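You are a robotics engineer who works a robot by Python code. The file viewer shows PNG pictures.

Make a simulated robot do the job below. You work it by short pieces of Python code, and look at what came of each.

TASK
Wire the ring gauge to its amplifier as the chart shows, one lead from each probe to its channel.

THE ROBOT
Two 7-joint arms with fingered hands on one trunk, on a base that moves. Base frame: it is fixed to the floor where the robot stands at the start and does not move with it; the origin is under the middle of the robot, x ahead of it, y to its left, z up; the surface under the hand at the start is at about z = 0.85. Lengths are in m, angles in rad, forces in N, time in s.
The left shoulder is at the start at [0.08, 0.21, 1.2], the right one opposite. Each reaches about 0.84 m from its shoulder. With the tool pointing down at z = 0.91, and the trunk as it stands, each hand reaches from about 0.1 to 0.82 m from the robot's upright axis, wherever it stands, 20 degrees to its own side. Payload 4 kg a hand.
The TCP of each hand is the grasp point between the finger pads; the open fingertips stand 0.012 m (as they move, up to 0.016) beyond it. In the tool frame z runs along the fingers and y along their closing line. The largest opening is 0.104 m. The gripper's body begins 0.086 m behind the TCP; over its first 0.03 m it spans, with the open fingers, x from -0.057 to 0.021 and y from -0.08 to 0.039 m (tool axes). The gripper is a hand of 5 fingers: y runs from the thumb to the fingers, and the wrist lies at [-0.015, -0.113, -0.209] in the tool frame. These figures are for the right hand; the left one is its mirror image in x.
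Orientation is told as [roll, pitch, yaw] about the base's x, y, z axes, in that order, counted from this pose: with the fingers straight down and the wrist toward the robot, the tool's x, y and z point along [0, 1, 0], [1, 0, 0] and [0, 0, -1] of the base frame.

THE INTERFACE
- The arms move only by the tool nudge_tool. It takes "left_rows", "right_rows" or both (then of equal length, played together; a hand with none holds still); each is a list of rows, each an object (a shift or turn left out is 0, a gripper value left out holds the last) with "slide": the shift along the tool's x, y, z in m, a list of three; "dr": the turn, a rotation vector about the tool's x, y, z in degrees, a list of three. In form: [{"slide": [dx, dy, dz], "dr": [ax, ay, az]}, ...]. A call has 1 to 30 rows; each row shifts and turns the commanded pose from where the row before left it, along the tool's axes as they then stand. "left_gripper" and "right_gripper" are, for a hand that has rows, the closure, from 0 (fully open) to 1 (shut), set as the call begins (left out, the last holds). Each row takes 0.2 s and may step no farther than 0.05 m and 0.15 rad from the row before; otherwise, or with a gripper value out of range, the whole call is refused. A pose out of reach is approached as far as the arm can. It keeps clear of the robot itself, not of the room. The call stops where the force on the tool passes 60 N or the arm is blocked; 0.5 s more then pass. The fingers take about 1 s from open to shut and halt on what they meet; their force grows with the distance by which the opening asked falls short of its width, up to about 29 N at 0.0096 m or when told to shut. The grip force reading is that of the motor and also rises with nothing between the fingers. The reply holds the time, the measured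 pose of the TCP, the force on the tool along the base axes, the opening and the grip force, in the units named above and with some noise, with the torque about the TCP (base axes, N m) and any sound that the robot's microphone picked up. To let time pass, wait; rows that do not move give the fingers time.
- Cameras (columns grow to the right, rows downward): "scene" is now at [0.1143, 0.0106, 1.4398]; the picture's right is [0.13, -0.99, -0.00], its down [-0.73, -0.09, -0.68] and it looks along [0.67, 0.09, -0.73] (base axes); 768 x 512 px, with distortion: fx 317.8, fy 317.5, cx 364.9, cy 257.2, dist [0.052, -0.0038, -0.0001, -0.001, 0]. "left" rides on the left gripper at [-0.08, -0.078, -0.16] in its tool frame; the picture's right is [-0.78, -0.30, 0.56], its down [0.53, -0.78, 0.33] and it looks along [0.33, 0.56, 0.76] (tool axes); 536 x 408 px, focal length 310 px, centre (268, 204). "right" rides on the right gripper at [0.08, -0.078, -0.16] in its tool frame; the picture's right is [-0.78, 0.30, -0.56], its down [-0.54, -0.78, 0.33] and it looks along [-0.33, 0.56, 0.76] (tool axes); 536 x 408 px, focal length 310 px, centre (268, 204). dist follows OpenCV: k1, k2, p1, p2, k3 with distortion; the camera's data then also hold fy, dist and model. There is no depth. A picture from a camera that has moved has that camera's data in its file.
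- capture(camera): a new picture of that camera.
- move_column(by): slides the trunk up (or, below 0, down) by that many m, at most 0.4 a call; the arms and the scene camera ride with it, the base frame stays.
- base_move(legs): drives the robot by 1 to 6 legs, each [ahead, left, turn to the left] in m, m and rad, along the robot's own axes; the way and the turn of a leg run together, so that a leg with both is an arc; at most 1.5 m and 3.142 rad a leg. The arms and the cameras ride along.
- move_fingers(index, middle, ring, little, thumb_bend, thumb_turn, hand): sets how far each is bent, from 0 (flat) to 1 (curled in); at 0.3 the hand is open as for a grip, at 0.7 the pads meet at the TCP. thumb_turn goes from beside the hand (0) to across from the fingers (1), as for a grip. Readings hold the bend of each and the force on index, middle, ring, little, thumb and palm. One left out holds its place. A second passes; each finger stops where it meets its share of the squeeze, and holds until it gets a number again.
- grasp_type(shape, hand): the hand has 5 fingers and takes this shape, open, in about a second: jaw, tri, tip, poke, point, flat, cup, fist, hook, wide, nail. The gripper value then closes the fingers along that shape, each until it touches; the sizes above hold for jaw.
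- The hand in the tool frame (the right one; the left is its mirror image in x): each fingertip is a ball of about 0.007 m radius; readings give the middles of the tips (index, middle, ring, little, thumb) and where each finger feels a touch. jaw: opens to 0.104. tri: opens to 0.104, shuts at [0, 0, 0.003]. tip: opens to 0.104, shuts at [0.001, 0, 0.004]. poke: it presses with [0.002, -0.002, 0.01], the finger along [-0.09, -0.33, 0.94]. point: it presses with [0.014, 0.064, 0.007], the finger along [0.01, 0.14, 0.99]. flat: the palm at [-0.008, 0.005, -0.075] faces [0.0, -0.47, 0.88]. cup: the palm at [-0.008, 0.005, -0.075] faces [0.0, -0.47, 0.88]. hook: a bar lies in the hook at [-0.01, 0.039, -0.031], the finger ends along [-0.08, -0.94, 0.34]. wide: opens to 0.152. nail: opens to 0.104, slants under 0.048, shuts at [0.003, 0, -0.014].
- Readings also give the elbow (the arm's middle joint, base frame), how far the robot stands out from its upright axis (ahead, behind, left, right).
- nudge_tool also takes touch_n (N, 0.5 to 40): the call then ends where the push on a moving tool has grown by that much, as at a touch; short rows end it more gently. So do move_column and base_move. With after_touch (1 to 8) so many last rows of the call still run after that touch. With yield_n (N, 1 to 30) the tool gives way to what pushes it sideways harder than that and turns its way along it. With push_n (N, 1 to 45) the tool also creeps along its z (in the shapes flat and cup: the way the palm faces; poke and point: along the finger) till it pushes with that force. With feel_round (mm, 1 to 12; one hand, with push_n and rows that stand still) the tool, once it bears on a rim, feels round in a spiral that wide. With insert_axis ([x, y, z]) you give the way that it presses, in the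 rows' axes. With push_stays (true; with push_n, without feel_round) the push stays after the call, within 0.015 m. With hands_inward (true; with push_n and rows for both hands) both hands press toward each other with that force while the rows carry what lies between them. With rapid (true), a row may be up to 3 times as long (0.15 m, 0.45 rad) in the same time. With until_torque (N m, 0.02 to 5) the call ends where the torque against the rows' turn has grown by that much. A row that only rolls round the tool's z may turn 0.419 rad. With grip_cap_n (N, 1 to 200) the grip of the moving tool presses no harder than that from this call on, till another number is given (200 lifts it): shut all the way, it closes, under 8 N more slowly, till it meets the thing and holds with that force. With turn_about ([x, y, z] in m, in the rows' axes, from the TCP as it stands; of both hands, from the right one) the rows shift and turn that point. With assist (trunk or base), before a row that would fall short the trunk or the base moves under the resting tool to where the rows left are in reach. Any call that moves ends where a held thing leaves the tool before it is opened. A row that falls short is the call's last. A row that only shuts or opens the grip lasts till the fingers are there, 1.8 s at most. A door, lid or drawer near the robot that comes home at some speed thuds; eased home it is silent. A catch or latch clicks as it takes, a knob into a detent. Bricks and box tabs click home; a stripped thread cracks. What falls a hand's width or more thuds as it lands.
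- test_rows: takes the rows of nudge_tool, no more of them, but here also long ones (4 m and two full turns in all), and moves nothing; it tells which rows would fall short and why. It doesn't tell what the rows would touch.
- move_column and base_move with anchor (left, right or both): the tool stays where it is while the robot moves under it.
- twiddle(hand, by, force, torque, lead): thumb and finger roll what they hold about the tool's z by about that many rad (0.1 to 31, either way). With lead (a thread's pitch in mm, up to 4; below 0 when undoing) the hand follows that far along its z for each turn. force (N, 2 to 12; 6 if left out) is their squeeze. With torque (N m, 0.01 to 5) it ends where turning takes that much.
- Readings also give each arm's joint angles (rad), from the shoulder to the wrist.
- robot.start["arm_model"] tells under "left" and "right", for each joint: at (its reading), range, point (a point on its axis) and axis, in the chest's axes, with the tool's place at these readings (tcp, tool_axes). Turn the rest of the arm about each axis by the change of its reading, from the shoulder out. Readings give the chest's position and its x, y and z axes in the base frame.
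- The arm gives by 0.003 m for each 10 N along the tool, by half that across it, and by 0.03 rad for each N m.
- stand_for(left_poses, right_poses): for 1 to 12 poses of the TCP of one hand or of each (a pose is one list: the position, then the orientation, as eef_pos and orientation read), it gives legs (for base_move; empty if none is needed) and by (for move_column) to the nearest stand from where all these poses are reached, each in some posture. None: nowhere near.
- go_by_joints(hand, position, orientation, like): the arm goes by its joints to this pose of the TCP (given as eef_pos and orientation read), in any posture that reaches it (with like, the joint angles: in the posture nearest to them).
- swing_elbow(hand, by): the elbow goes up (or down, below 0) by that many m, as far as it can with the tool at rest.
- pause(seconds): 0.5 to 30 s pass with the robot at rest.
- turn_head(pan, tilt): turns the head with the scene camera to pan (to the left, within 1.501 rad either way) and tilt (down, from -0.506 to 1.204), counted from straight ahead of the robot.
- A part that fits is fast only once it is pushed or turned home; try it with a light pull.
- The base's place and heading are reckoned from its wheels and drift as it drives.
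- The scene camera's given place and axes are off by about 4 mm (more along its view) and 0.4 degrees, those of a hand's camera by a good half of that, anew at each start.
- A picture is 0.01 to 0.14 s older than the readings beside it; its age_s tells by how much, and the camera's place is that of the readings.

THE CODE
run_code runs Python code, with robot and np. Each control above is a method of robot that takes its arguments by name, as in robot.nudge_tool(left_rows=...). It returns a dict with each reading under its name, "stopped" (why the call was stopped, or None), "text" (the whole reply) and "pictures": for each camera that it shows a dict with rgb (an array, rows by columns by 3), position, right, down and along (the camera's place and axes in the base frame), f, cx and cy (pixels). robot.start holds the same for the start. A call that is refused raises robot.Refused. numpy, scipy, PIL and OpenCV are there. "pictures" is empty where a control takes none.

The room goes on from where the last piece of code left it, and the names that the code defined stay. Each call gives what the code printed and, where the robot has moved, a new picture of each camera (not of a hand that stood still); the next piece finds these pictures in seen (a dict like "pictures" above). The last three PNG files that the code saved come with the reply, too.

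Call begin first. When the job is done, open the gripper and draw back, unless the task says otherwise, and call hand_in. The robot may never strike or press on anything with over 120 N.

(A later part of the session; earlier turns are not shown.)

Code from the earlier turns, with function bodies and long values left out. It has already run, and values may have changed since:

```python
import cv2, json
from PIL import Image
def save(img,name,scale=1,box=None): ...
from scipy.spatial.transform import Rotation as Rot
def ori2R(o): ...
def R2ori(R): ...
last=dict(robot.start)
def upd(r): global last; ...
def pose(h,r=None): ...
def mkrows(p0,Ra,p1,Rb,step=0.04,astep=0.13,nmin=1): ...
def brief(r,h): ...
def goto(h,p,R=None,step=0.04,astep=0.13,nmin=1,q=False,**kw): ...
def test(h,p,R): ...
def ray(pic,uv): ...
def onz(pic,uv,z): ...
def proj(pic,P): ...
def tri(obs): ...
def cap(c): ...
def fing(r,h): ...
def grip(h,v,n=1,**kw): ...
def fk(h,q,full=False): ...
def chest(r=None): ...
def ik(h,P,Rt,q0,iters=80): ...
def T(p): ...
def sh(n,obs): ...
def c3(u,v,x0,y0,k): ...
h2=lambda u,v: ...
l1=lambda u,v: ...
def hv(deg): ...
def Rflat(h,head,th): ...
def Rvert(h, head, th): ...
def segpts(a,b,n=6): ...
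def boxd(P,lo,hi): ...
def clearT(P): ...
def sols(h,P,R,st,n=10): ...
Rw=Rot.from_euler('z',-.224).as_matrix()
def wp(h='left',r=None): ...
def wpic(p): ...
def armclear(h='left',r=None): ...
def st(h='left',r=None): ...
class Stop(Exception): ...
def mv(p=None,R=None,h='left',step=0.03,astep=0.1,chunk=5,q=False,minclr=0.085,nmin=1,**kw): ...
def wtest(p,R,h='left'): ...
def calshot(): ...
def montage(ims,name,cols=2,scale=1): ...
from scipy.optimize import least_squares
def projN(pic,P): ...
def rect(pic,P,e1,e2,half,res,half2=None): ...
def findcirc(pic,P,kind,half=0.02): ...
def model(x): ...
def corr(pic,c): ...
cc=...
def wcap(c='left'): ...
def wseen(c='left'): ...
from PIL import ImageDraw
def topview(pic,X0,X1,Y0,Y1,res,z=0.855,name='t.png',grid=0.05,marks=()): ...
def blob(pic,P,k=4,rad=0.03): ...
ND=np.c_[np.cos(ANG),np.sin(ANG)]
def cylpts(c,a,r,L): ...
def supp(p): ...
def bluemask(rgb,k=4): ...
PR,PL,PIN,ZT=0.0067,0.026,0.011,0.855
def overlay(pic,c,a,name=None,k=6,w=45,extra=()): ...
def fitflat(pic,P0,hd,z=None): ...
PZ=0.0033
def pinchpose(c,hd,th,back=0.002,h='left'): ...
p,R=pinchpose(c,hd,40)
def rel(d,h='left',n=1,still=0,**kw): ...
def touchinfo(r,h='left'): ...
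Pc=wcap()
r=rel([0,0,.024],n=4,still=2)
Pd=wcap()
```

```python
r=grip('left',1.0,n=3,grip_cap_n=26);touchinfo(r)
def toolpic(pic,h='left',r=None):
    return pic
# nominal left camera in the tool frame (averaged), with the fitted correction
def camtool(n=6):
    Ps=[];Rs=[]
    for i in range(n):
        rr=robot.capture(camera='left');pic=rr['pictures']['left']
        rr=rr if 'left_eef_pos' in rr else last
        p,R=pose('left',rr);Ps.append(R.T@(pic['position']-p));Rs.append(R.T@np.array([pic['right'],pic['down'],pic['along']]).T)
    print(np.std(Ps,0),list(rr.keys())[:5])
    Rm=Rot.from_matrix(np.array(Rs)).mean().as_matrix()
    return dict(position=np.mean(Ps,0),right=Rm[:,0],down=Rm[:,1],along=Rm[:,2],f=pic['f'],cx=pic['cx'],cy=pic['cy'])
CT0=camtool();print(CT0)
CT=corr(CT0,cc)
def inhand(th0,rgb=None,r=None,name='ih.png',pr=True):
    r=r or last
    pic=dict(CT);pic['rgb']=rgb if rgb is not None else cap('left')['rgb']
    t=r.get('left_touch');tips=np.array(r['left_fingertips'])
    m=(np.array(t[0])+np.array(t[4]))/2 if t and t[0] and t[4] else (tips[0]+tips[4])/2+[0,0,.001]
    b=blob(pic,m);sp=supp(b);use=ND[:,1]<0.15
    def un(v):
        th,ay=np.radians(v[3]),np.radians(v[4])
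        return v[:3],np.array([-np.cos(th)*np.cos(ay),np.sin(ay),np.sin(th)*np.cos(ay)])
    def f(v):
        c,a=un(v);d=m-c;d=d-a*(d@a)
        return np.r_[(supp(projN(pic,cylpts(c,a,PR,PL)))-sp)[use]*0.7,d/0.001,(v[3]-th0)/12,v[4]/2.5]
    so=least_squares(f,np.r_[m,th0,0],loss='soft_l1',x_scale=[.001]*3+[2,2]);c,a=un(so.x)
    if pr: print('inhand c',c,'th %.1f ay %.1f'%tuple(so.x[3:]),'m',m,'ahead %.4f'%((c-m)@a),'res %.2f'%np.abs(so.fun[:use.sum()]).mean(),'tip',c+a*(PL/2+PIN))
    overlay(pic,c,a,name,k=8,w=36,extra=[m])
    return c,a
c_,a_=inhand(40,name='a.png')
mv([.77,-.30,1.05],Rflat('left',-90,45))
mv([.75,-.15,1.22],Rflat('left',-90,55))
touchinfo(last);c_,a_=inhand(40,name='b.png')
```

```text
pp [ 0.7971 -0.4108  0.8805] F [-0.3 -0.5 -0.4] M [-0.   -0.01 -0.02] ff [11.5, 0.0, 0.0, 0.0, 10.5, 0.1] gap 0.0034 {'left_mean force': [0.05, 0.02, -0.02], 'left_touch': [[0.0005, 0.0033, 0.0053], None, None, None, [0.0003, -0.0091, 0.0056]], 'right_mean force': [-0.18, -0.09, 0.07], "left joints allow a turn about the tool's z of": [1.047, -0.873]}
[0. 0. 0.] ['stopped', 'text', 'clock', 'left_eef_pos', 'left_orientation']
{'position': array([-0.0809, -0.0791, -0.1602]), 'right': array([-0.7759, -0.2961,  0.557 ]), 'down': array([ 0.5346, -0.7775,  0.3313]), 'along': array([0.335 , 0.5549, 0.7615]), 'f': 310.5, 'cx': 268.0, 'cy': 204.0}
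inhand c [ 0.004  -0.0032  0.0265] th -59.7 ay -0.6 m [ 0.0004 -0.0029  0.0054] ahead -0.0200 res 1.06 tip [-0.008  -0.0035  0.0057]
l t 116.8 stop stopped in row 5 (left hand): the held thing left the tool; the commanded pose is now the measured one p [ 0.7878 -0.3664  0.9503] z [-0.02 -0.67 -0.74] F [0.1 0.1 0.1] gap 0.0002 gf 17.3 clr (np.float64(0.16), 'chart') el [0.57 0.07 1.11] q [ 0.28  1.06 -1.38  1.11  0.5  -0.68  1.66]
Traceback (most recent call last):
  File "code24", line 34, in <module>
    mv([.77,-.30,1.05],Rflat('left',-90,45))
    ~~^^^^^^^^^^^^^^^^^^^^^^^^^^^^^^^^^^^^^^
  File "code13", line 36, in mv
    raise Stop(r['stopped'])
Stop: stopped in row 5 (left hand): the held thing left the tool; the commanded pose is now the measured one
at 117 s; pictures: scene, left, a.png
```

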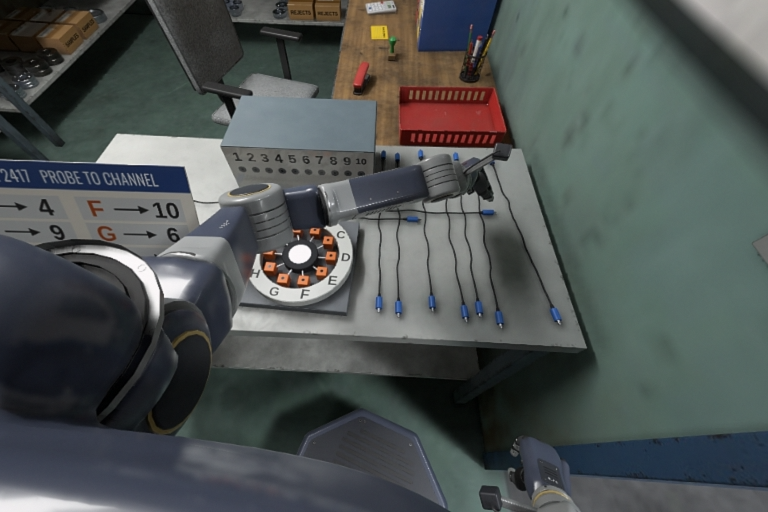

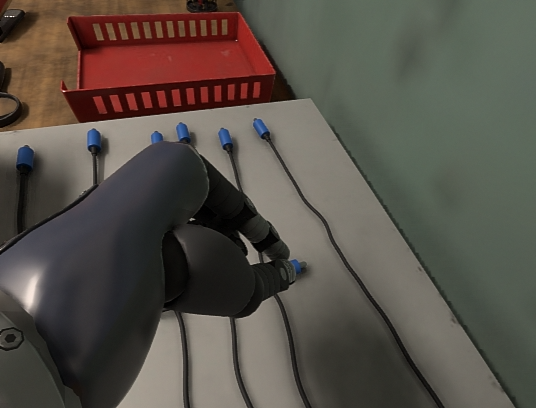

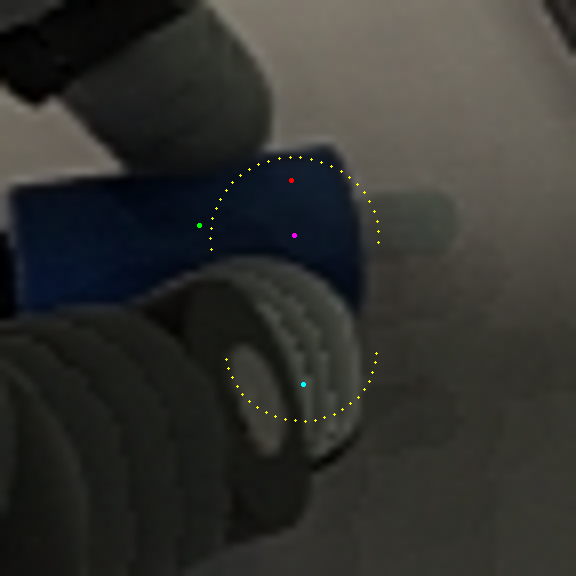

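```python
LOG=['lead X1: plug slipped from the pinch ~0.09 m above the table, landed on the table']
def bluemask(rgb,k=4):
    im=cv2.resize(rgb,None,fx=k,fy=k,interpolation=cv2.INTER_CUBIC).astype(np.float32)
    im=cv2.GaussianBlur(im,(0,0),k*0.4)
    b=(im[...,2]-im[...,0])/(im[...,2]+im[...,0]+8)
    return (b>0.19)&(im[...,2]>16)
ZT=0.8565
grip('left',0.72)
mv([.80,-.345,.91],Rflat('left',-90,40))
Pb=wcap();c,hd,e=fitflat(Pb,[.80,-.405],-90);print(c,hd,e)
overlay(Pb,c,hv(hd),'a.png');
```

```text
l t 119.1 stop None p [ 0.8013 -0.3459  0.9101] z [ 0.   -0.65 -0.76] F [ 0.4 -0.1  0.3] gap 0.026 gf 0.1 clr (np.float64(0.157), 'chart') el [0.56 0.08 1.09] q [ 0.29  1.01 -1.41  1.04  0.46 -0.61  1.65]
[ 0.8177 -0.3999  0.8565] -87.47692307773187 0.27454584953440636
at 119 s; pictures: scene, left, a.png
```

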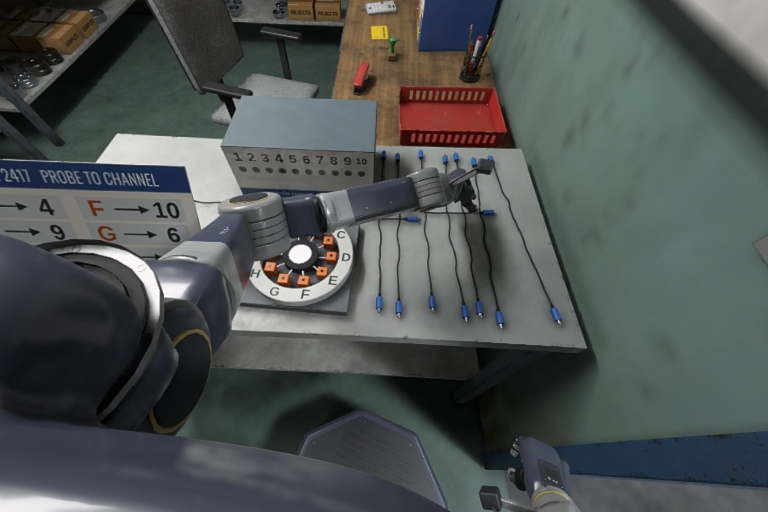

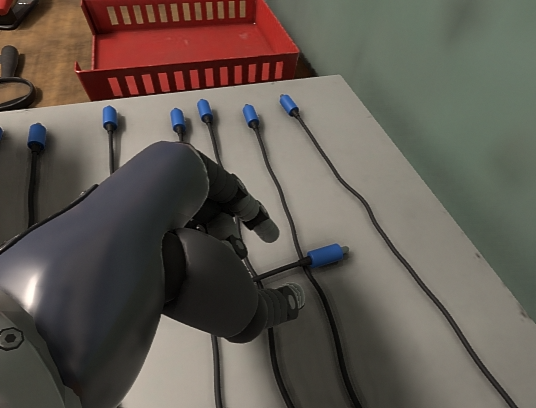

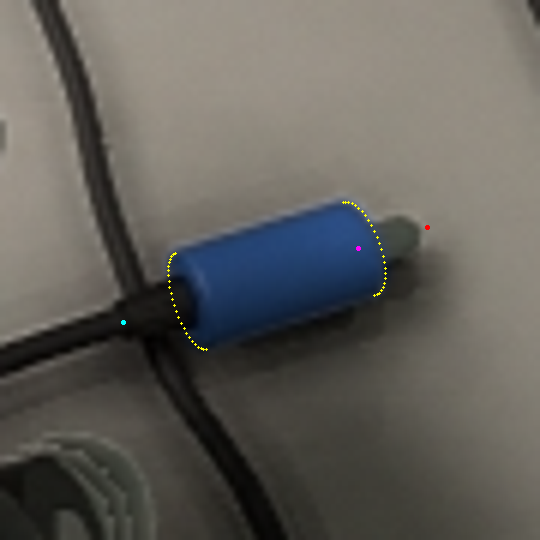

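```python
PIN=0.010
def tch(r=None):
    r=r or last;t=r.get('left_touch') or [None]*5
    print('  t',r['clock'],'gap',r['left_finger_gap'],'ff',r['left_finger forces'],'touch',[(i,x) for i,x in enumerate(t) if x],'tips',r['left_fingertips'][0],r['left_fingertips'][4],'F',np.round(Rw@r.get('left_mean force',r['left_contact_force']),1))
def crop(): return cap('left')['rgb'][225:315,230:330]
def bright(im,g=0.55): return (255*(im/255.)**g).astype(np.uint8)
p,R=pinchpose(c,hd,40,back=0.0)
p=p+R[:,1]*0.002
mv(p+[0,0,.03],R,q=True);mv(p+[0,0,.012],R,q=True)
r=mv(p+[0,0,-.008],R,step=0.003,chunk=30,touch_n=2.0);touchinfo(r)
ims=[crop()]
r=grip('left',1.0,n=2,grip_cap_n=12);tch();ims.append(crop())
r=rel([0,0,.015],n=3,still=2);tch();ims.append(crop())
for i in range(3):
    r=upd(robot.pause(seconds=3));tch();ims.append(crop())
montage([bright(i) for i in ims],'a.png',3,4)
```

```text
l t 122.8 stop stopped in row 5 (left hand): the force on the tool changed by as much as was asked; the commanded pose now lies on the row's line, as far along as the tool got p [ 0.8183 -0.3962  0.8629] z [ 0.03 -0.64 -0.77] F [0.2 0.5 0.5] gap 0.0264 gf 0.0 clr (np.float64(0.164), 'table') el [ 0.55 -0.    1.1 ] q [-0.02  1.02 -1.31  0.6   0.42 -0.45  1.72]
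  pp [ 0.8184 -0.3983  0.8604] F [0.2 0.5 0.5] M [ 0.03 -0.03 -0.01] ff [0.0, 0.0, 0.0, 0.1, 0.0, 0.0] gap 0.0264 {"left joints allow a turn about the tool's z of": [0.873, -0.698], 'stopped in row 5 (left hand)': "the force on the tool changed by as much as was asked; the commanded pose now lies on the row's line, as far along as the tool got"}
  t 124.7 gap 0.0088 ff [5.6, 0.0, 0.1, 0.1, 5.3, 0.1] touch [(0, [0.0005, 0.0041, 0.0051]), (4, [0.0009, -0.0088, 0.0055])] tips [-0.0015, 0.0093, 0.0042] [-0.0001, -0.0138, 0.0028] F [ 0.1 -0.3  0.3]
  t 126.1 gap 0.0002 ff [0.0, 0.0, 0.0, 0.1, 0.0, 0.1] touch [] tips [-0.0018, 0.004, 0.0038] [-0.0005, -0.009, 0.0033] F [-0.1 -0.3  0.1]
  t 129.1 gap 0.0002 ff [0.0, 0.1, 0.0, 0.1, 0.0, 0.1] touch [] tips [-0.0039, 0.0031, 0.004] [-0.0002, -0.0058, 0.0023] F [ 0.1  0.1 -0. ]
  t 132.1 gap 0.0002 ff [0.0, 0.0, 0.1, 0.1, 0.1, 0.0] touch [] tips [-0.0039, 0.0031, 0.004] [-0.0002, -0.0058, 0.0023] F [ 0.  -0.1 -0.2]
  t 135.1 gap 0.0002 ff [0.0, 0.0, 0.0, 0.0, 0.0, 0.0] touch [] tips [-0.0039, 0.0031, 0.004] [-0.0002, -0.0058, 0.0023] F [-0.1 -0.   0. ]
at 135 s; pictures: scene, left, a.png
```

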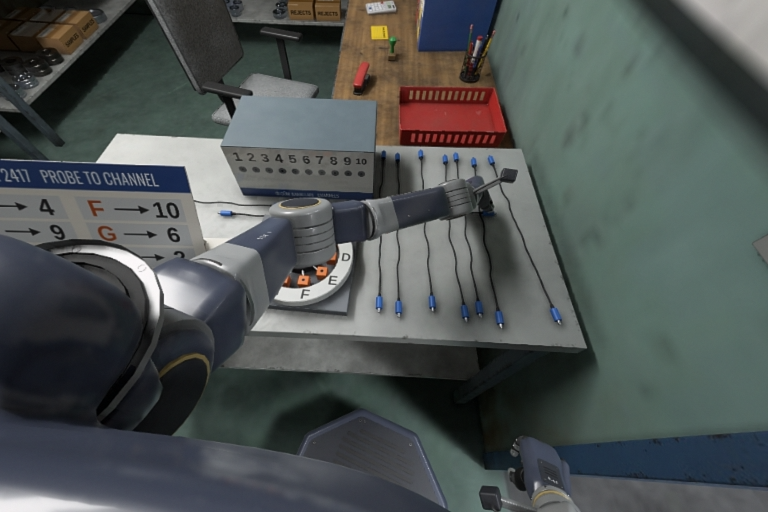

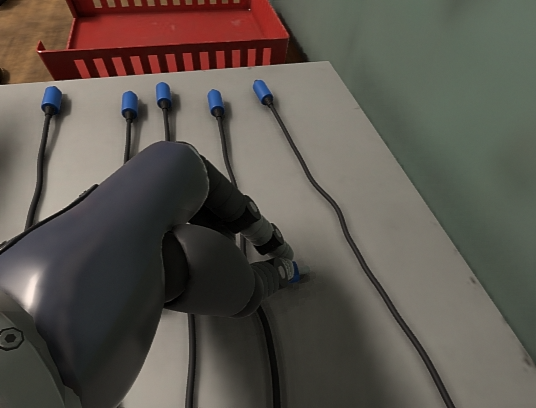

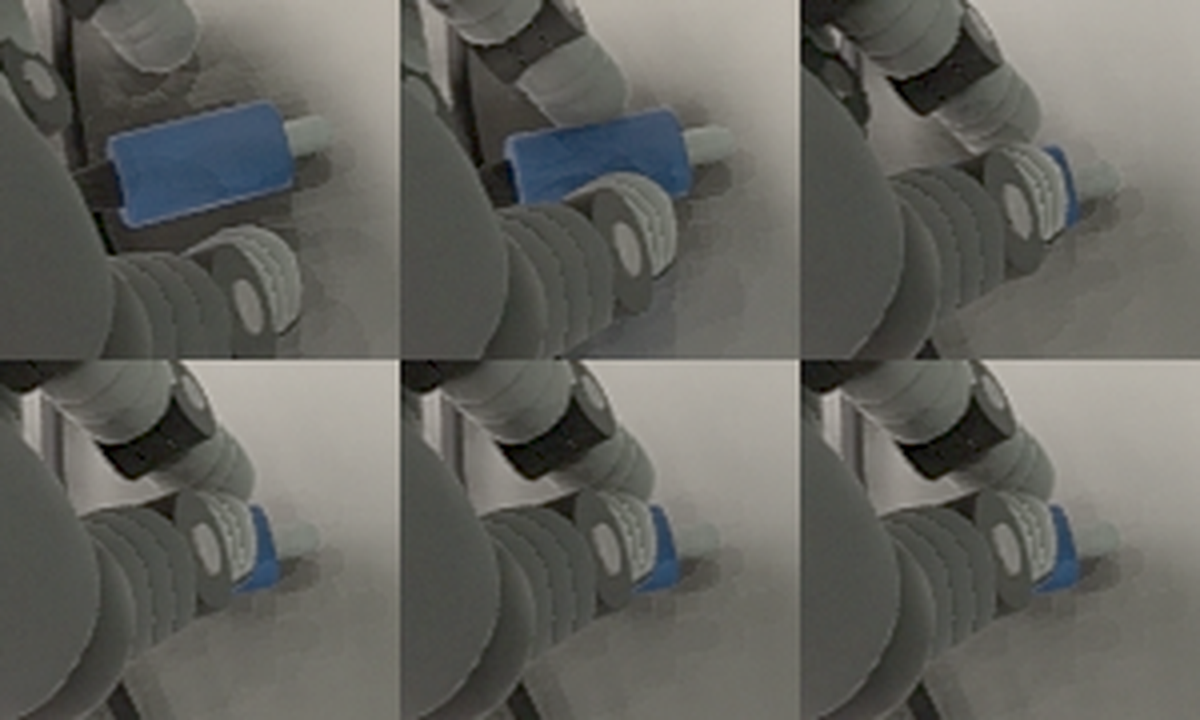

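```python
grip('left',0.75)
mv([.78,-.33,1.0]);mv([.64,-.10,1.10],Rflat('left',-90,25))
pl,Rl=wp();camp=pl+Rl@CT['position'];view=Rl@(CT['along']+0.5*CT['right']);view/=np.linalg.norm(view)
tg=camp+0.13*view
xr=-view;zr=np.array([0.25,.85,-.45]);zr-=xr*(zr@xr);zr/=np.linalg.norm(zr);Rr=np.array([xr,np.cross(zr,xr),zr]).T
print(tg,Rr)
mv([.36,-.36,.80],None,h='right');mv([.38,-.33,.95],None,h='right')
print(wtest(tg-zr*0.08,Rr,'right'))
```

```text
l t 138.1 stop None p [ 0.7799 -0.3319  0.9985] z [ 0.03 -0.64 -0.77] F [-0.2  1.   0. ] gap 0.0245 gf 0.1 clr (np.float64(0.143), 'chart') el [0.57 0.09 1.11] q [ 0.36  1.07 -1.3   1.33  0.46 -0.92  1.66]
l t 142.4 stop None p [ 0.6414 -0.0997  1.1018] z [-0.   -0.42 -0.91] F [0.3 0.  0.4] gap 0.0245 gf 0.0 clr (np.float64(0.163), 'chart') el [0.5  0.27 1.16] q [ 1.08  1.24 -1.25  2.22  0.91 -1.51  1.46]
[ 0.6107 -0.1604  1.1703] [[-0.3571  0.9079  0.2195]
 [ 0.4347 -0.0465  0.8994]
 [ 0.8268  0.4166 -0.378 ]]
r t 143.7 stop None p [ 0.3593 -0.3569  0.7995] z [-0.01 -0.   -1.  ] F [-0.6  0.2 -0.8] gap 0.0169 gf 0.1 clr (np.float64(0.223), 'wall') el [-0.01 -0.19  1.06] q [ 0.34 -0.78 -0.21  2.11 -0.01 -0.71 -0.23]
r t 146.3 stop None p [ 0.3806 -0.3319  0.9459] z [-0.01 -0.   -1.  ] F [-0.2  0.   0.8] gap 0.0169 gf 0.1 clr (np.float64(0.233), 'wall') el [ 0.02 -0.2   1.02] q [ 0.4  -0.64 -0.64  2.52 -0.39 -1.31 -0.01]
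right hand would fall short: row 1, 2, 3, 4, 5 (row 1: the arm would meet the robot's body; short by 0.068 m and 0.244 rad; another posture of the arm reaches the last pose; with assist the robot looks for a place from which the rows are in reach)
at 146 s; pictures: scene, right, left
```

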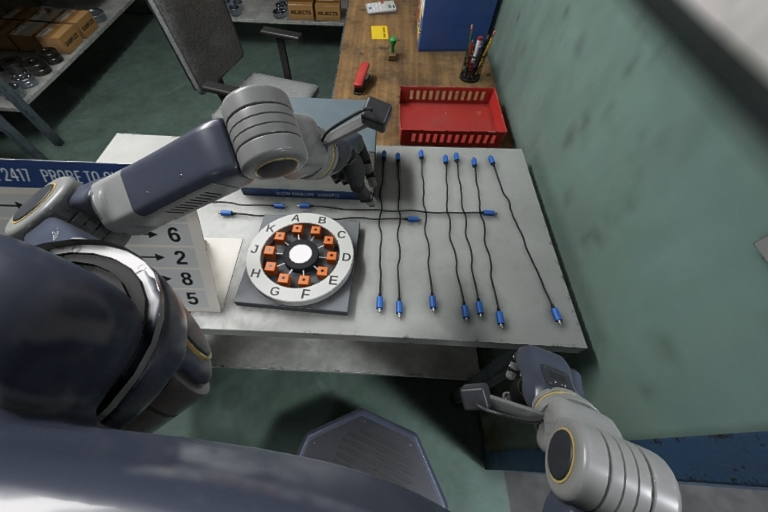

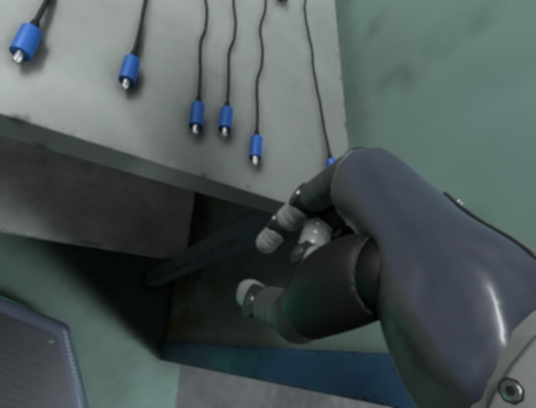

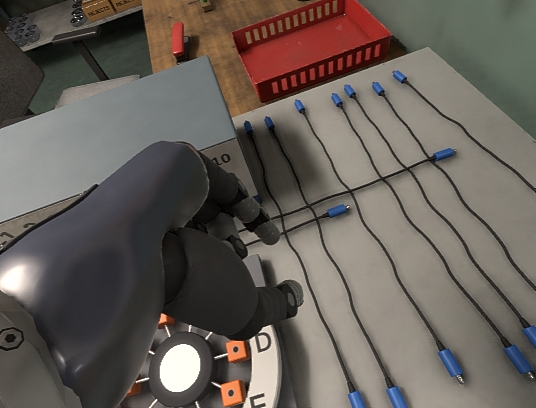

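```python
Rr1=Rflat('right',60,30)
print(wtest([.55,-.31,1.0],Rr1,'right'))
mv([.55,-.31,1.0],Rr1,h='right')
print(wtest(tg-zr*0.08,Rr,'right'))
```

```text
every row is in reach
r t 148.5 stop None p [ 0.5501 -0.3115  1.0011] z [ 0.25  0.43 -0.86] F [-0.1 -0.1  0.4] gap 0.0169 gf 0.1 clr (np.float64(0.185), 'wall') el [ 0.18 -0.37  0.96] q [ 0.61  0.2  -0.88  2.18  0.21 -1.49  0.76]
every row is in reach
at 149 s; pictures: scene, right
```

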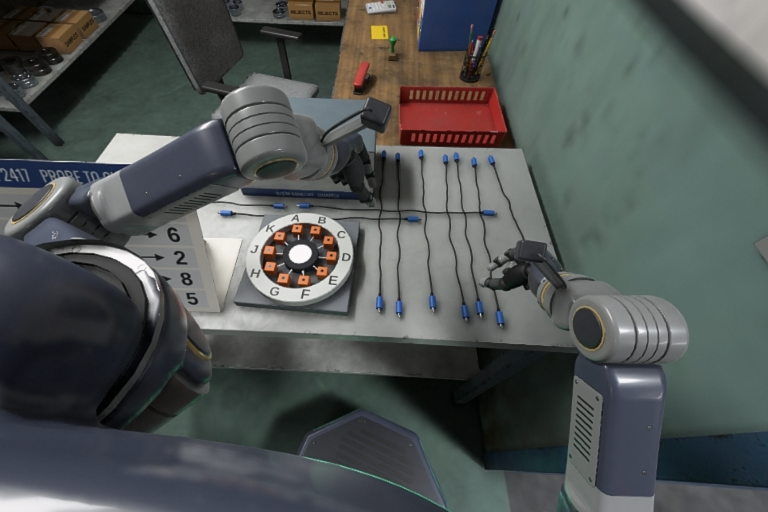

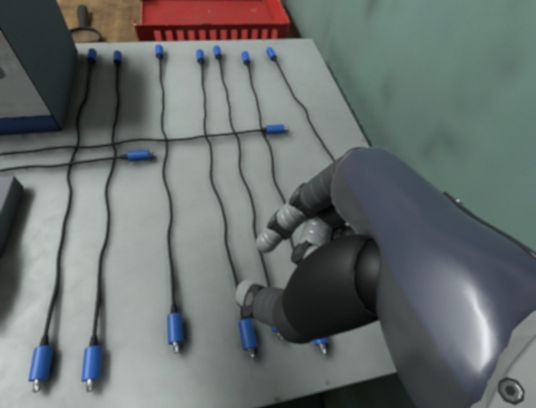

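```python
mv(tg-zr*0.05-xr*0.03,Rr,h='right');mv(tg,Rr,h='right')
def prof(pic,ax=1,half=0.04,cz=-0.015,res=0.00013,off=0.0):
    p,R=wp('right');e1=R[:,ax];e2=R[:,2]
    im,G=rect(pic,p+e2*cz+R[:,1-ax]*off,e1,e2,half,res)
    im=Image.fromarray(bright(im,0.7));d=ImageDraw.Draw(im);n=im.width//2
    for g in np.arange(-0.1,0.101,0.01):
        for g2 in np.arange(-0.1,0.101,0.01):
            u=n+g/res;v=n+(g2-cz)/res;d.ellipse([u-1.5,v-1.5,u+1.5,v+1.5],fill=(255,0,0) if abs(g)<1e-6 or abs(g2)<1e-6 else (255,255,0))
    for t in np.array(last['right_fingertips']):
        u=n+t[ax]/res;v=n+(t[2]-cz)/res;d.ellipse([u-3,v-3,u+3,v+3],fill=(0,255,0))
    return np.array(im)
ims=[]
grip('right',0.86,n=2);fing(last,'right');ims.append(prof(wcap()))
upd(robot.grasp_type(shape='nail',hand='right'));grip('right',0.86,n=2);fing(last,'right');ims.append(prof(wcap()))
montage(ims,'a.png')
```

```text
r t 151.5 stop None p [ 0.6105 -0.2204  1.164 ] z [ 0.22  0.9  -0.37] F [-0.5  0.6  0.2] gap 0.0169 gf 0.0 clr (np.float64(0.124), 'wall') el [ 0.24 -0.43  0.99] q [ 0.52  0.48 -0.73  1.89  1.32 -0.96  0.29]
r t 152.6 stop None p [ 0.6112 -0.1588  1.1724] z [ 0.21  0.9  -0.38] F [0.2 0.3 0.6] gap 0.0169 gf 0.0 clr (np.float64(0.132), 'wall') el [ 0.26 -0.42  0.99] q [ 0.38  0.51 -0.8   1.94  1.09 -0.84  0.5 ]
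tip gap 0.0142 bend [0.71, 0.95, 0.97, 0.99, 0.65, 1.0] ff [0.0, 0.0, 0.0, 0.0, 0.0, 0.1] 
   tips [[0.0021, 0.0054, 0.0009], [-0.009, -0.0042, -0.051], [-0.0247, -0.0068, -0.0589], [-0.0363, -0.0078, -0.065], [0.0016, -0.006, 0.0]]
nail gap 0.0153 bend [0.73, 0.93, 0.95, 0.96, 0.5, 1.0] ff [0.1, 0.0, 0.0, 0.0, 0.0, 0.1] 
   tips [[0.0028, 0.014, -0.0136], [-0.0086, -0.0039, -0.0461], [-0.0246, -0.0073, -0.0554], [-0.0357, -0.0081, -0.0625], [0.0016, -0.015, -0.0146]]
at 157 s; pictures: scene, right, a.png
```

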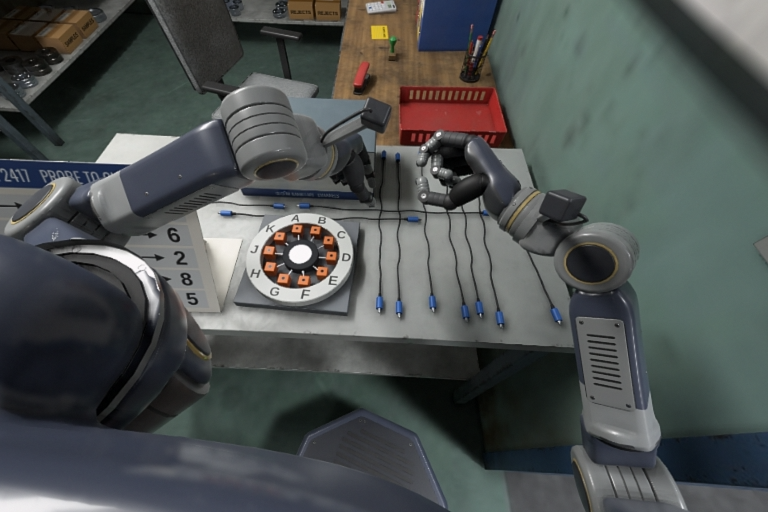

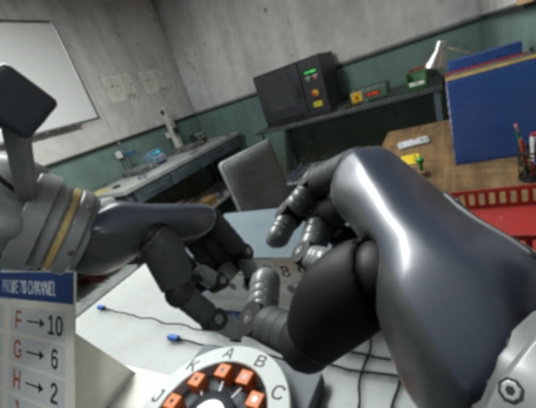

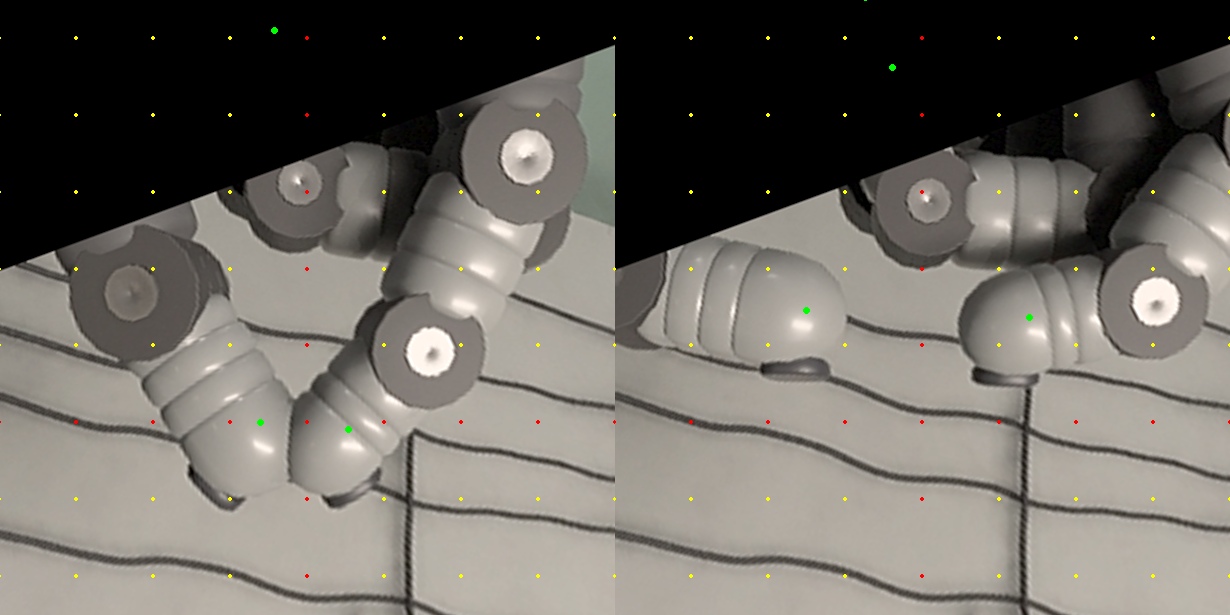

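```python
upd(robot.grasp_type(shape='tip',hand='right'));grip('right',0.75)
mv(tg-zr*0.05-xr*0.05,Rr,h='right',q=True);mv([.55,-.31,1.0],Rr1,h='right',q=True)
mv([.38,-.33,.945],Rflat('right',70,0),h='right',q=True);mv([.36,-.357,.80],None,h='right',q=True);mv([.30,-.38,.74],None,h='right')
mv([.80,-.345,.95],Rflat('left',-90,10));mv([.80,-.36,.92],Rflat('left',-90,0))
Pb=wcap();c,hd,e=fitflat(Pb,[.818,-.40],-90);print(c,hd,e)
overlay(Pb,c,hv(hd),'a.png');
```

```text
r t 168.4 stop None p [ 0.2999 -0.381   0.7433] z [-0.  0. -1.] F [-0.4 -0.6 -0.4] gap 0.024 gf 0.0 clr (np.float64(0.198), 'wall') el [-0.06 -0.23  1.08] q [ 0.02 -0.86  0.08  1.93  0.24 -0.44 -0.24]
l t 172.8 stop None p [ 0.8005 -0.3452  0.9507] z [-0.01 -0.18 -0.98] F [-0.4 -0.2  0.2] gap 0.0245 gf 0.1 clr (np.float64(0.244), 'chart') el [ 0.59 -0.01  1.17] q [-0.    1.29 -1.41  0.83  0.68 -1.14  1.38]
l t 174.3 stop None p [ 0.7988 -0.3631  0.9196] z [-0. -0. -1.] F [ 0.5 -0.4 -0.2] gap 0.0245 gf 0.0 clr (np.float64(0.208), 'wall') el [ 0.56 -0.07  1.17] q [-0.24  1.3  -1.42  0.49  0.69 -1.14  1.27]
[ 0.816  -0.3972  0.8565] -92.82116091794528 0.3796070623442958
at 174 s; pictures: scene, right, left, a.png
```

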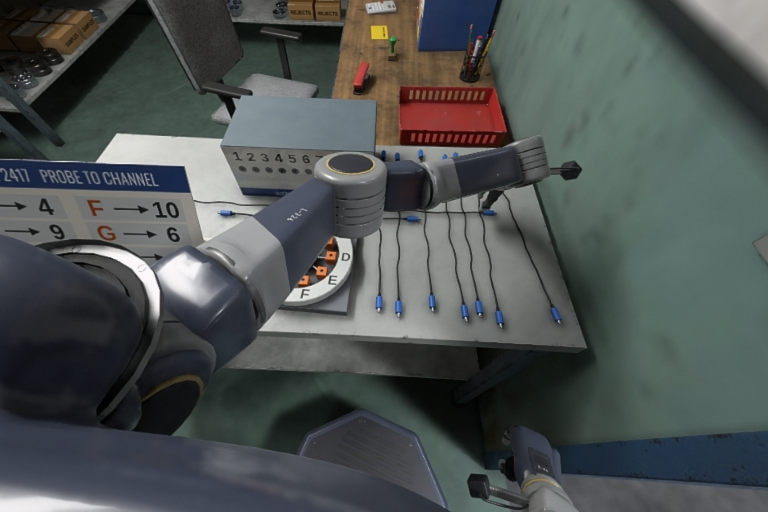

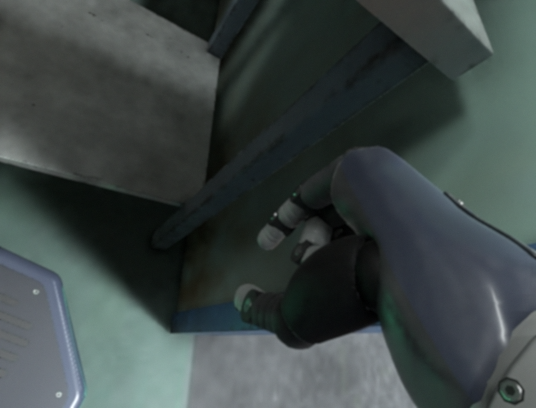

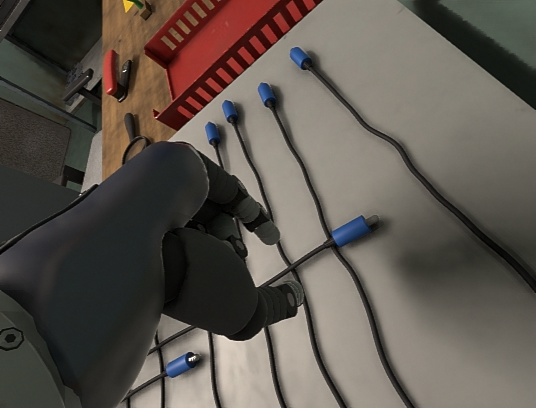

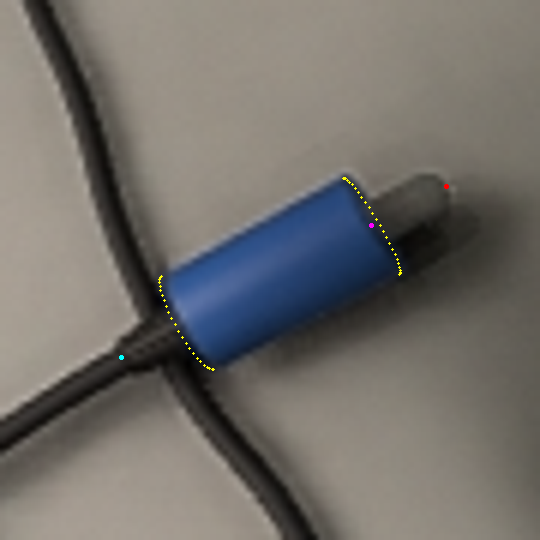

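```python
p,R=pinchpose(c,hd,0,back=0.0);p=p+R[:,1]*0.002
print(wtest(p,R))
r=upd(robot.move_column(by=-0.07,anchor='left'));st()
print(wtest(p,R))
mv(p+[0,0,.03],R,q=True);mv(p+[0,0,.012],R,q=True)
r=mv(p+[0,0,-.008],R,step=0.003,chunk=30,touch_n=2.0);touchinfo(r)
r=upd(robot.nudge_tool(left_rows=[{}]*4,push_n=4));touchinfo(r);tch()
ims=[crop()]
r=grip('left',1.0,n=3,grip_cap_n=12,push_n=4);touchinfo(r);tch();ims.append(crop())
r=rel([0,0,.018],n=3,still=2);tch();ims.append(crop())
for i in range(3):
    r=upd(robot.pause(seconds=3));tch();ims.append(crop())
montage([bright(i) for i in ims],'a.png',3,4)
```

```text
left hand would fall short: row 1 (row 1: joint 4 at its end (1 is at the shoulder); short by 0.033 m and 0.017 rad; the last pose is in reach with the trunk moved by -0.15 m; with assist the robot looks for a place from which the rows are in reach)
l t 176.1 stop None p [ 0.7985 -0.3634  0.9199] z [-0. -0. -1.] F [-0.2 -0.1  1.4] gap 0.0245 gf 0.1 clr (np.float64(0.208), 'wall') el [ 0.57 -0.06  1.14] q [-0.19  1.41 -1.4   0.6   0.74 -1.28  1.24]
left hand would fall short: row 1 (row 1: joint 4 at its end (1 is at the shoulder); short by 0.008 m and 0.0 rad; the last pose is in reach with the trunk moved by -0.05 m; with assist the robot looks for a place from which the rows are in reach)
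l t 178.6 stop None p [ 0.8168 -0.3961  0.8776] z [ 0.01 -0.   -1.  ] F [ 0.7  0.2 -0.1] gap 0.0245 gf 0.1 clr (np.float64(0.179), 'wall') el [ 0.52 -0.13  1.13] q [-0.49  1.4  -1.34  0.02  0.78 -1.    1.03]
Traceback (most recent call last):
  File "code31", line 7, in <module>
    r=mv(p+[0,0,-.008],R,step=0.003,chunk=30,touch_n=2.0);touchinfo(r)
  File "code13", line 38, in mv
    st(h);raise Stop('fell short '+r['text'][:300])
          ^^^^^^^^^^^^^^^^^^^^^^^^^^^^^^^^^^^^^^^^^
Stop: fell short clock: 178.6
left_eef_pos: [0.8844, -0.2048, 0.8776]
left_orientation: [-0.002, -0.007, 0.18]
left_contact_force: [0.6, 0.3, -0.1]
left_moment: [-0.01, 0.03, -0.02]
left_finger_gap: 0.0245
left_gripper_force: 0.1
left_shape: tip
left_bend: [0.6, 0.93, 0.95, 0.96, 0.61, 1.0]
left_finger forces: [0.1,
at 179 s; pictures: scene, right, left
```

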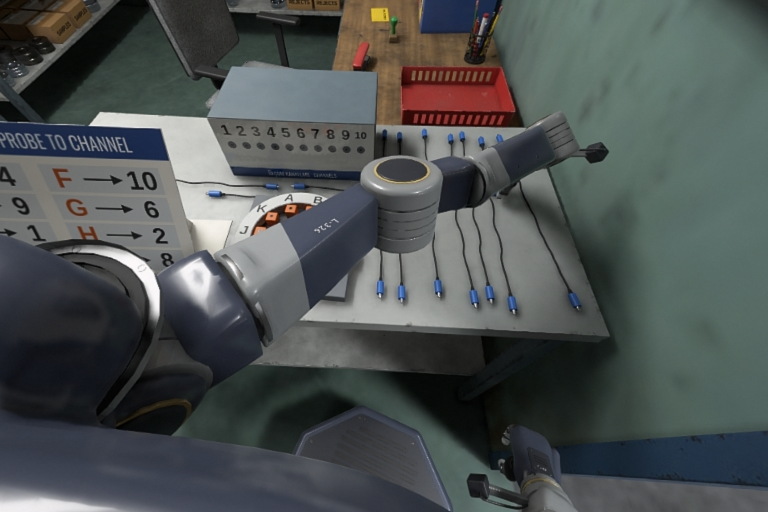

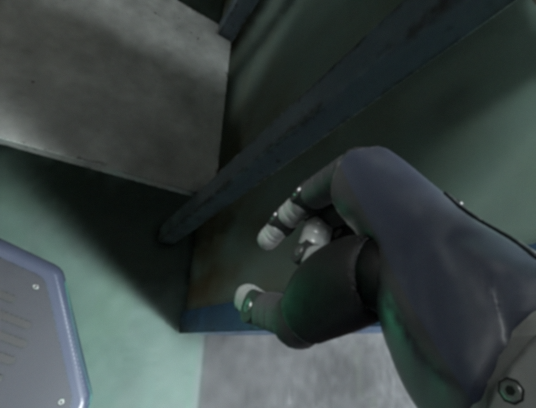

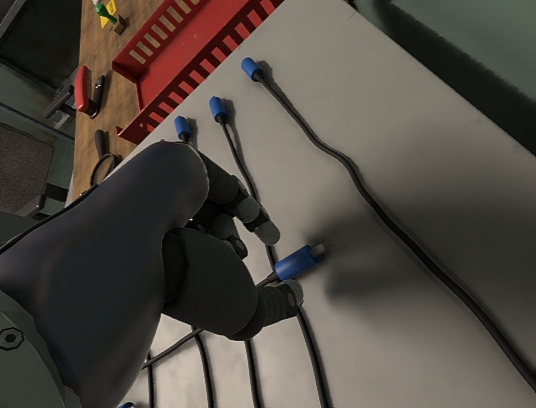

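```python
p,R=pinchpose(c,hd,10,back=0.0);p=p+R[:,1]*0.002
mv(p+[0,0.02,.04],R);mv(p+[0,0,.03],R);mv(p+[0,0,.012],R)
r=mv(p+[0,0,-.008],R,step=0.003,chunk=30,touch_n=2.0);touchinfo(r)
r=upd(robot.nudge_tool(left_rows=[{}]*4,push_n=4));touchinfo(r);tch()
ims=[crop()]
r=grip('left',1.0,n=3,grip_cap_n=12,push_n=4);touchinfo(r);tch();ims.append(crop())
r=rel([0,0,.018],n=3,still=2);tch();ims.append(crop())
for i in range(3):
    r=upd(robot.pause(seconds=3));tch();ims.append(crop())
montage([bright(i) for i in ims],'a.png',3,4)
```

```text
l t 179.6 stop None p [ 0.8179 -0.3763  0.9004] z [-0.01 -0.17 -0.99] F [0.7 0.7 0.5] gap 0.0245 gf 0.1 clr (np.float64(0.236), 'wall') el [ 0.58 -0.05  1.11] q [-0.12  1.35 -1.35  0.62  0.74 -1.07  1.23]
l t 180.4 stop None p [ 0.8177 -0.3967  0.8891] z [-0.01 -0.17 -0.99] F [-0.1  0.1  0.4] gap 0.0245 gf 0.0 clr (np.float64(0.214), 'wall') el [ 0.56 -0.08  1.12] q [-0.24  1.35 -1.33  0.44  0.75 -1.01  1.2 ]
l t 181.0 stop None p [ 0.8168 -0.3965  0.8722] z [-0.01 -0.18 -0.98] F [-1.1 -0.2  0.2] gap 0.0245 gf 0.0 clr (np.float64(0.216), 'wall') el [ 0.56 -0.08  1.11] q [-0.24  1.32 -1.33  0.43  0.73 -0.98  1.21]
l t 182.5 stop stopped in row 5 (left hand): the force on the tool changed by as much as was asked; the commanded pose now lies on the row's line, as far along as the tool got p [ 0.8176 -0.3962  0.8631] z [-0.   -0.18 -0.98] F [-0.   0.3 -0.3] gap 0.0276 gf 0.1 clr (np.float64(0.216), 'table') el [ 0.56 -0.08  1.11] q [-0.25  1.31 -1.33  0.4   0.72 -0.95  1.21]
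  pp [ 0.8176 -0.3968  0.8599] F [-0.   0.3 -0.3] M [-0.   -0.01 -0.01] ff [0.0, 0.0, 0.1, 0.1, 0.1, 0.0] gap 0.0276 {"left joints allow a turn about the tool's z of": [0.873, -0.175], 'stopped in row 5 (left hand)': "the force on the tool changed by as much as was asked; the commanded pose now lies on the row's line, as far along as the tool got"}
  pp [ 0.8185 -0.3978  0.8576] F [ 0.2 -0.2  2.4] M [-0.01  0.02 -0.01] ff [0.9, 0.0, 0.0, 0.0, 1.7, 0.0] gap 0.0278 {'left_mean force': [-0.33, 0.21, 3.3], 'left_touch': [[0.0049, 0.02, 0.0109], None, None, None, [0.006, -0.0225, 0.0113]], 'right_mean force': [0.19, -0.01, 0.34], "left joints allow a turn about the tool's z of": [0.873, -0.175]}
  t 183.7 gap 0.0278 ff [0.9, 0.0, 0.0, 0.0, 1.7, 0.0] touch [(0, [0.0049, 0.02, 0.0109]), (4, [0.006, -0.0225, 0.0113])] tips [0.0001, 0.019, 0.0039] [-0.001, -0.0204, 0.0019] F [-0.3  0.3  3.3]
  pp [ 0.818  -0.3975  0.8599] F [-2.  -0.3  4. ] M [-0.01  0.05 -0.01] ff [7.1, 0.1, 0.1, 0.0, 10.7, 0.0] gap 0.0087 {'left_mean force': [-1.53, 0.08, 4.95], 'left_touch': [[-0.0017, 0.0032, 0.0045], None, None, None, [0.0007, -0.0113, 0.0071]], 'right_mean force': [-0.11, -0.18, 0.01], "left joints allow a turn about the tool's z of": [0.873, -0.175]}
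  t 185.0 gap 0.0087 ff [7.1, 0.1, 0.1, 0.0, 10.7, 0.0] touch [(0, [-0.0017, 0.0032, 0.0045]), (4, [0.0007, -0.0113, 0.0071])] tips [-0.0018, 0.0088, 0.0041] [-0.001, -0.0146, 0.0032] F [-1.5  0.4  5. ]
  t 186.2 gap 0.0072 ff [4.9, 0.1, 0.0, 0.1, 5.0, 0.0] touch [(0, [-0.0009, 0.0042, 0.0052]), (4, [-0.0005, -0.009, 0.0036])] tips [-0.0018, 0.0088, 0.0041] [-0.001, -0.0146, 0.0032] F [ 0.3 -0.1  0.2]
  t 189.3 gap 0.0104 ff [5.3, 0.0, 0.0, 0.2, 5.6, 0.1] touch [(0, [-0.0008, 0.004, 0.0058]), (4, [0.0001, -0.0098, 0.0041])] tips [-0.0018, 0.0088, 0.0041] [-0.001, -0.0146, 0.0032] F [ 0.2  0.1 -0.2]
  t 192.3 gap 0.0073 ff [5.0, 0.1, 0.0, 0.1, 5.1, 0.0] touch [(0, [-0.0012, 0.0038, 0.0052]), (4, [0.0003, -0.0093, 0.0039])] tips [-0.0018, 0.0088, 0.0041] [-0.001, -0.0146, 0.0032] F [-0.1 -0.  -0.4]
  t 195.3 gap 0.0073 ff [5.0, 0.1, 0.0, 0.0, 5.1, 0.0] touch [(0, [-0.0012, 0.0042, 0.005]), (4, [0.0004, -0.0089, 0.0035])] tips [-0.0018, 0.0088, 0.0041] [-0.001, -0.0146, 0.0032] F [-0.1 -0.2 -0.1]
at 195 s; pictures: scene, left, a.png
```

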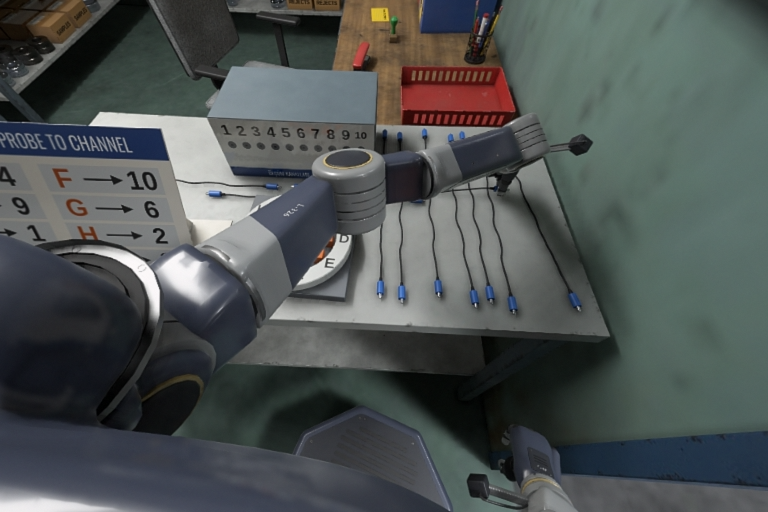

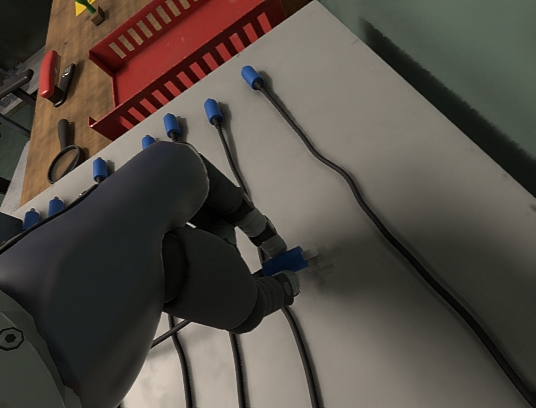

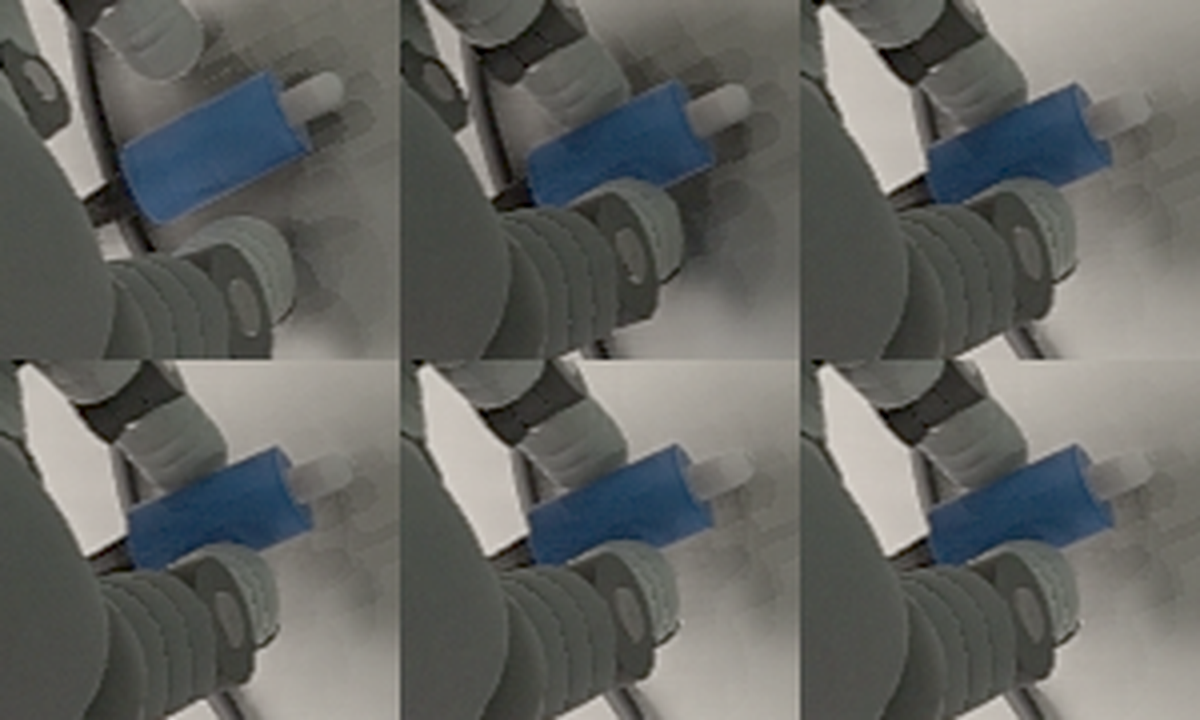

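```python
ims=[]
for capn in [20,29]:
    r=grip('left',1.0,n=3,grip_cap_n=capn);tch();ims.append(crop())
    r=upd(robot.pause(seconds=3));tch();ims.append(crop())
    r=rel([0,0.01,.004],n=1);r=rel([0,-0.01,-.004],n=1,still=2);tch();ims.append(crop())
montage([bright(i) for i in ims],'a.png',3,4)
c_,a_=inhand(10,name='b.png')
```

```text
t 196.1 gap 0.0076 ff [8.2, 0.0, 0.0, 0.1, 8.5, 0.0] touch [(0, [-0.0016, 0.0039, 0.0052]), (4, [-0.0003, -0.0101, 0.0034])] tips [-0.002, 0.0076, 0.0036] [0.0007, -0.0149, 0.003] F [ 0.2 -0.  -0.4]
  t 199.2 gap 0.0074 ff [8.3, 0.0, 0.1, 0.0, 8.5, 0.0] touch [(0, [-0.0008, 0.0045, 0.0048]), (4, [-0.0009, -0.0096, 0.0039])] tips [-0.001, 0.0082, 0.0045] [-0.0021, -0.0148, 0.0031] F [-0.1  0.2 -0.3]
  t 200.9 gap 0.0069 ff [8.4, 0.0, 0.0, 0.1, 8.3, 0.0] touch [(0, [-0.0009, 0.0041, 0.0049]), (4, [0.0012, -0.0095, 0.0052])] tips [-0.001, 0.0082, 0.0045] [0.0015, -0.0145, 0.0032] F [ 0.5 -0.1  0.2]
  t 201.6 gap 0.0062 ff [11.2, 0.1, 0.0, 0.0, 10.9, 0.1] touch [(0, [-0.004, 0.0031, 0.0047]), (4, [0.0, -0.0083, 0.0052])] tips [-0.0061, 0.0071, 0.0035] [0.0009, -0.0141, 0.0034] F [ 0.1 -0.1 -0.2]
  t 204.7 gap 0.0067 ff [12.7, 0.0, 0.0, 0.1, 12.4, 0.0] touch [(0, [-0.0008, 0.0032, 0.005]), (4, [-0.0013, -0.0092, 0.0049])] tips [-0.0017, 0.0072, 0.0033] [-0.0011, -0.0156, 0.0028] F [-0.1 -0.1 -0.2]
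  t 206.0 gap 0.0066 ff [12.8, 0.0, 0.0, 0.0, 12.2, 0.1] touch [(0, [-0.0004, 0.0023, 0.005]), (4, [0.0002, -0.01, 0.0048])] tips [-0.0017, 0.0072, 0.0033] [0.0005, -0.015, 0.0031] F [ 0.4 -0.  -0.5]
inhand c [-0.0014 -0.0056  0.0067] th 11.1 ay -0.1 m [-0.0001 -0.0039  0.0049] ahead 0.0016 res 0.31 tip [-0.024  -0.0056  0.0111]
at 207 s; pictures: scene, a.png, b.png
```

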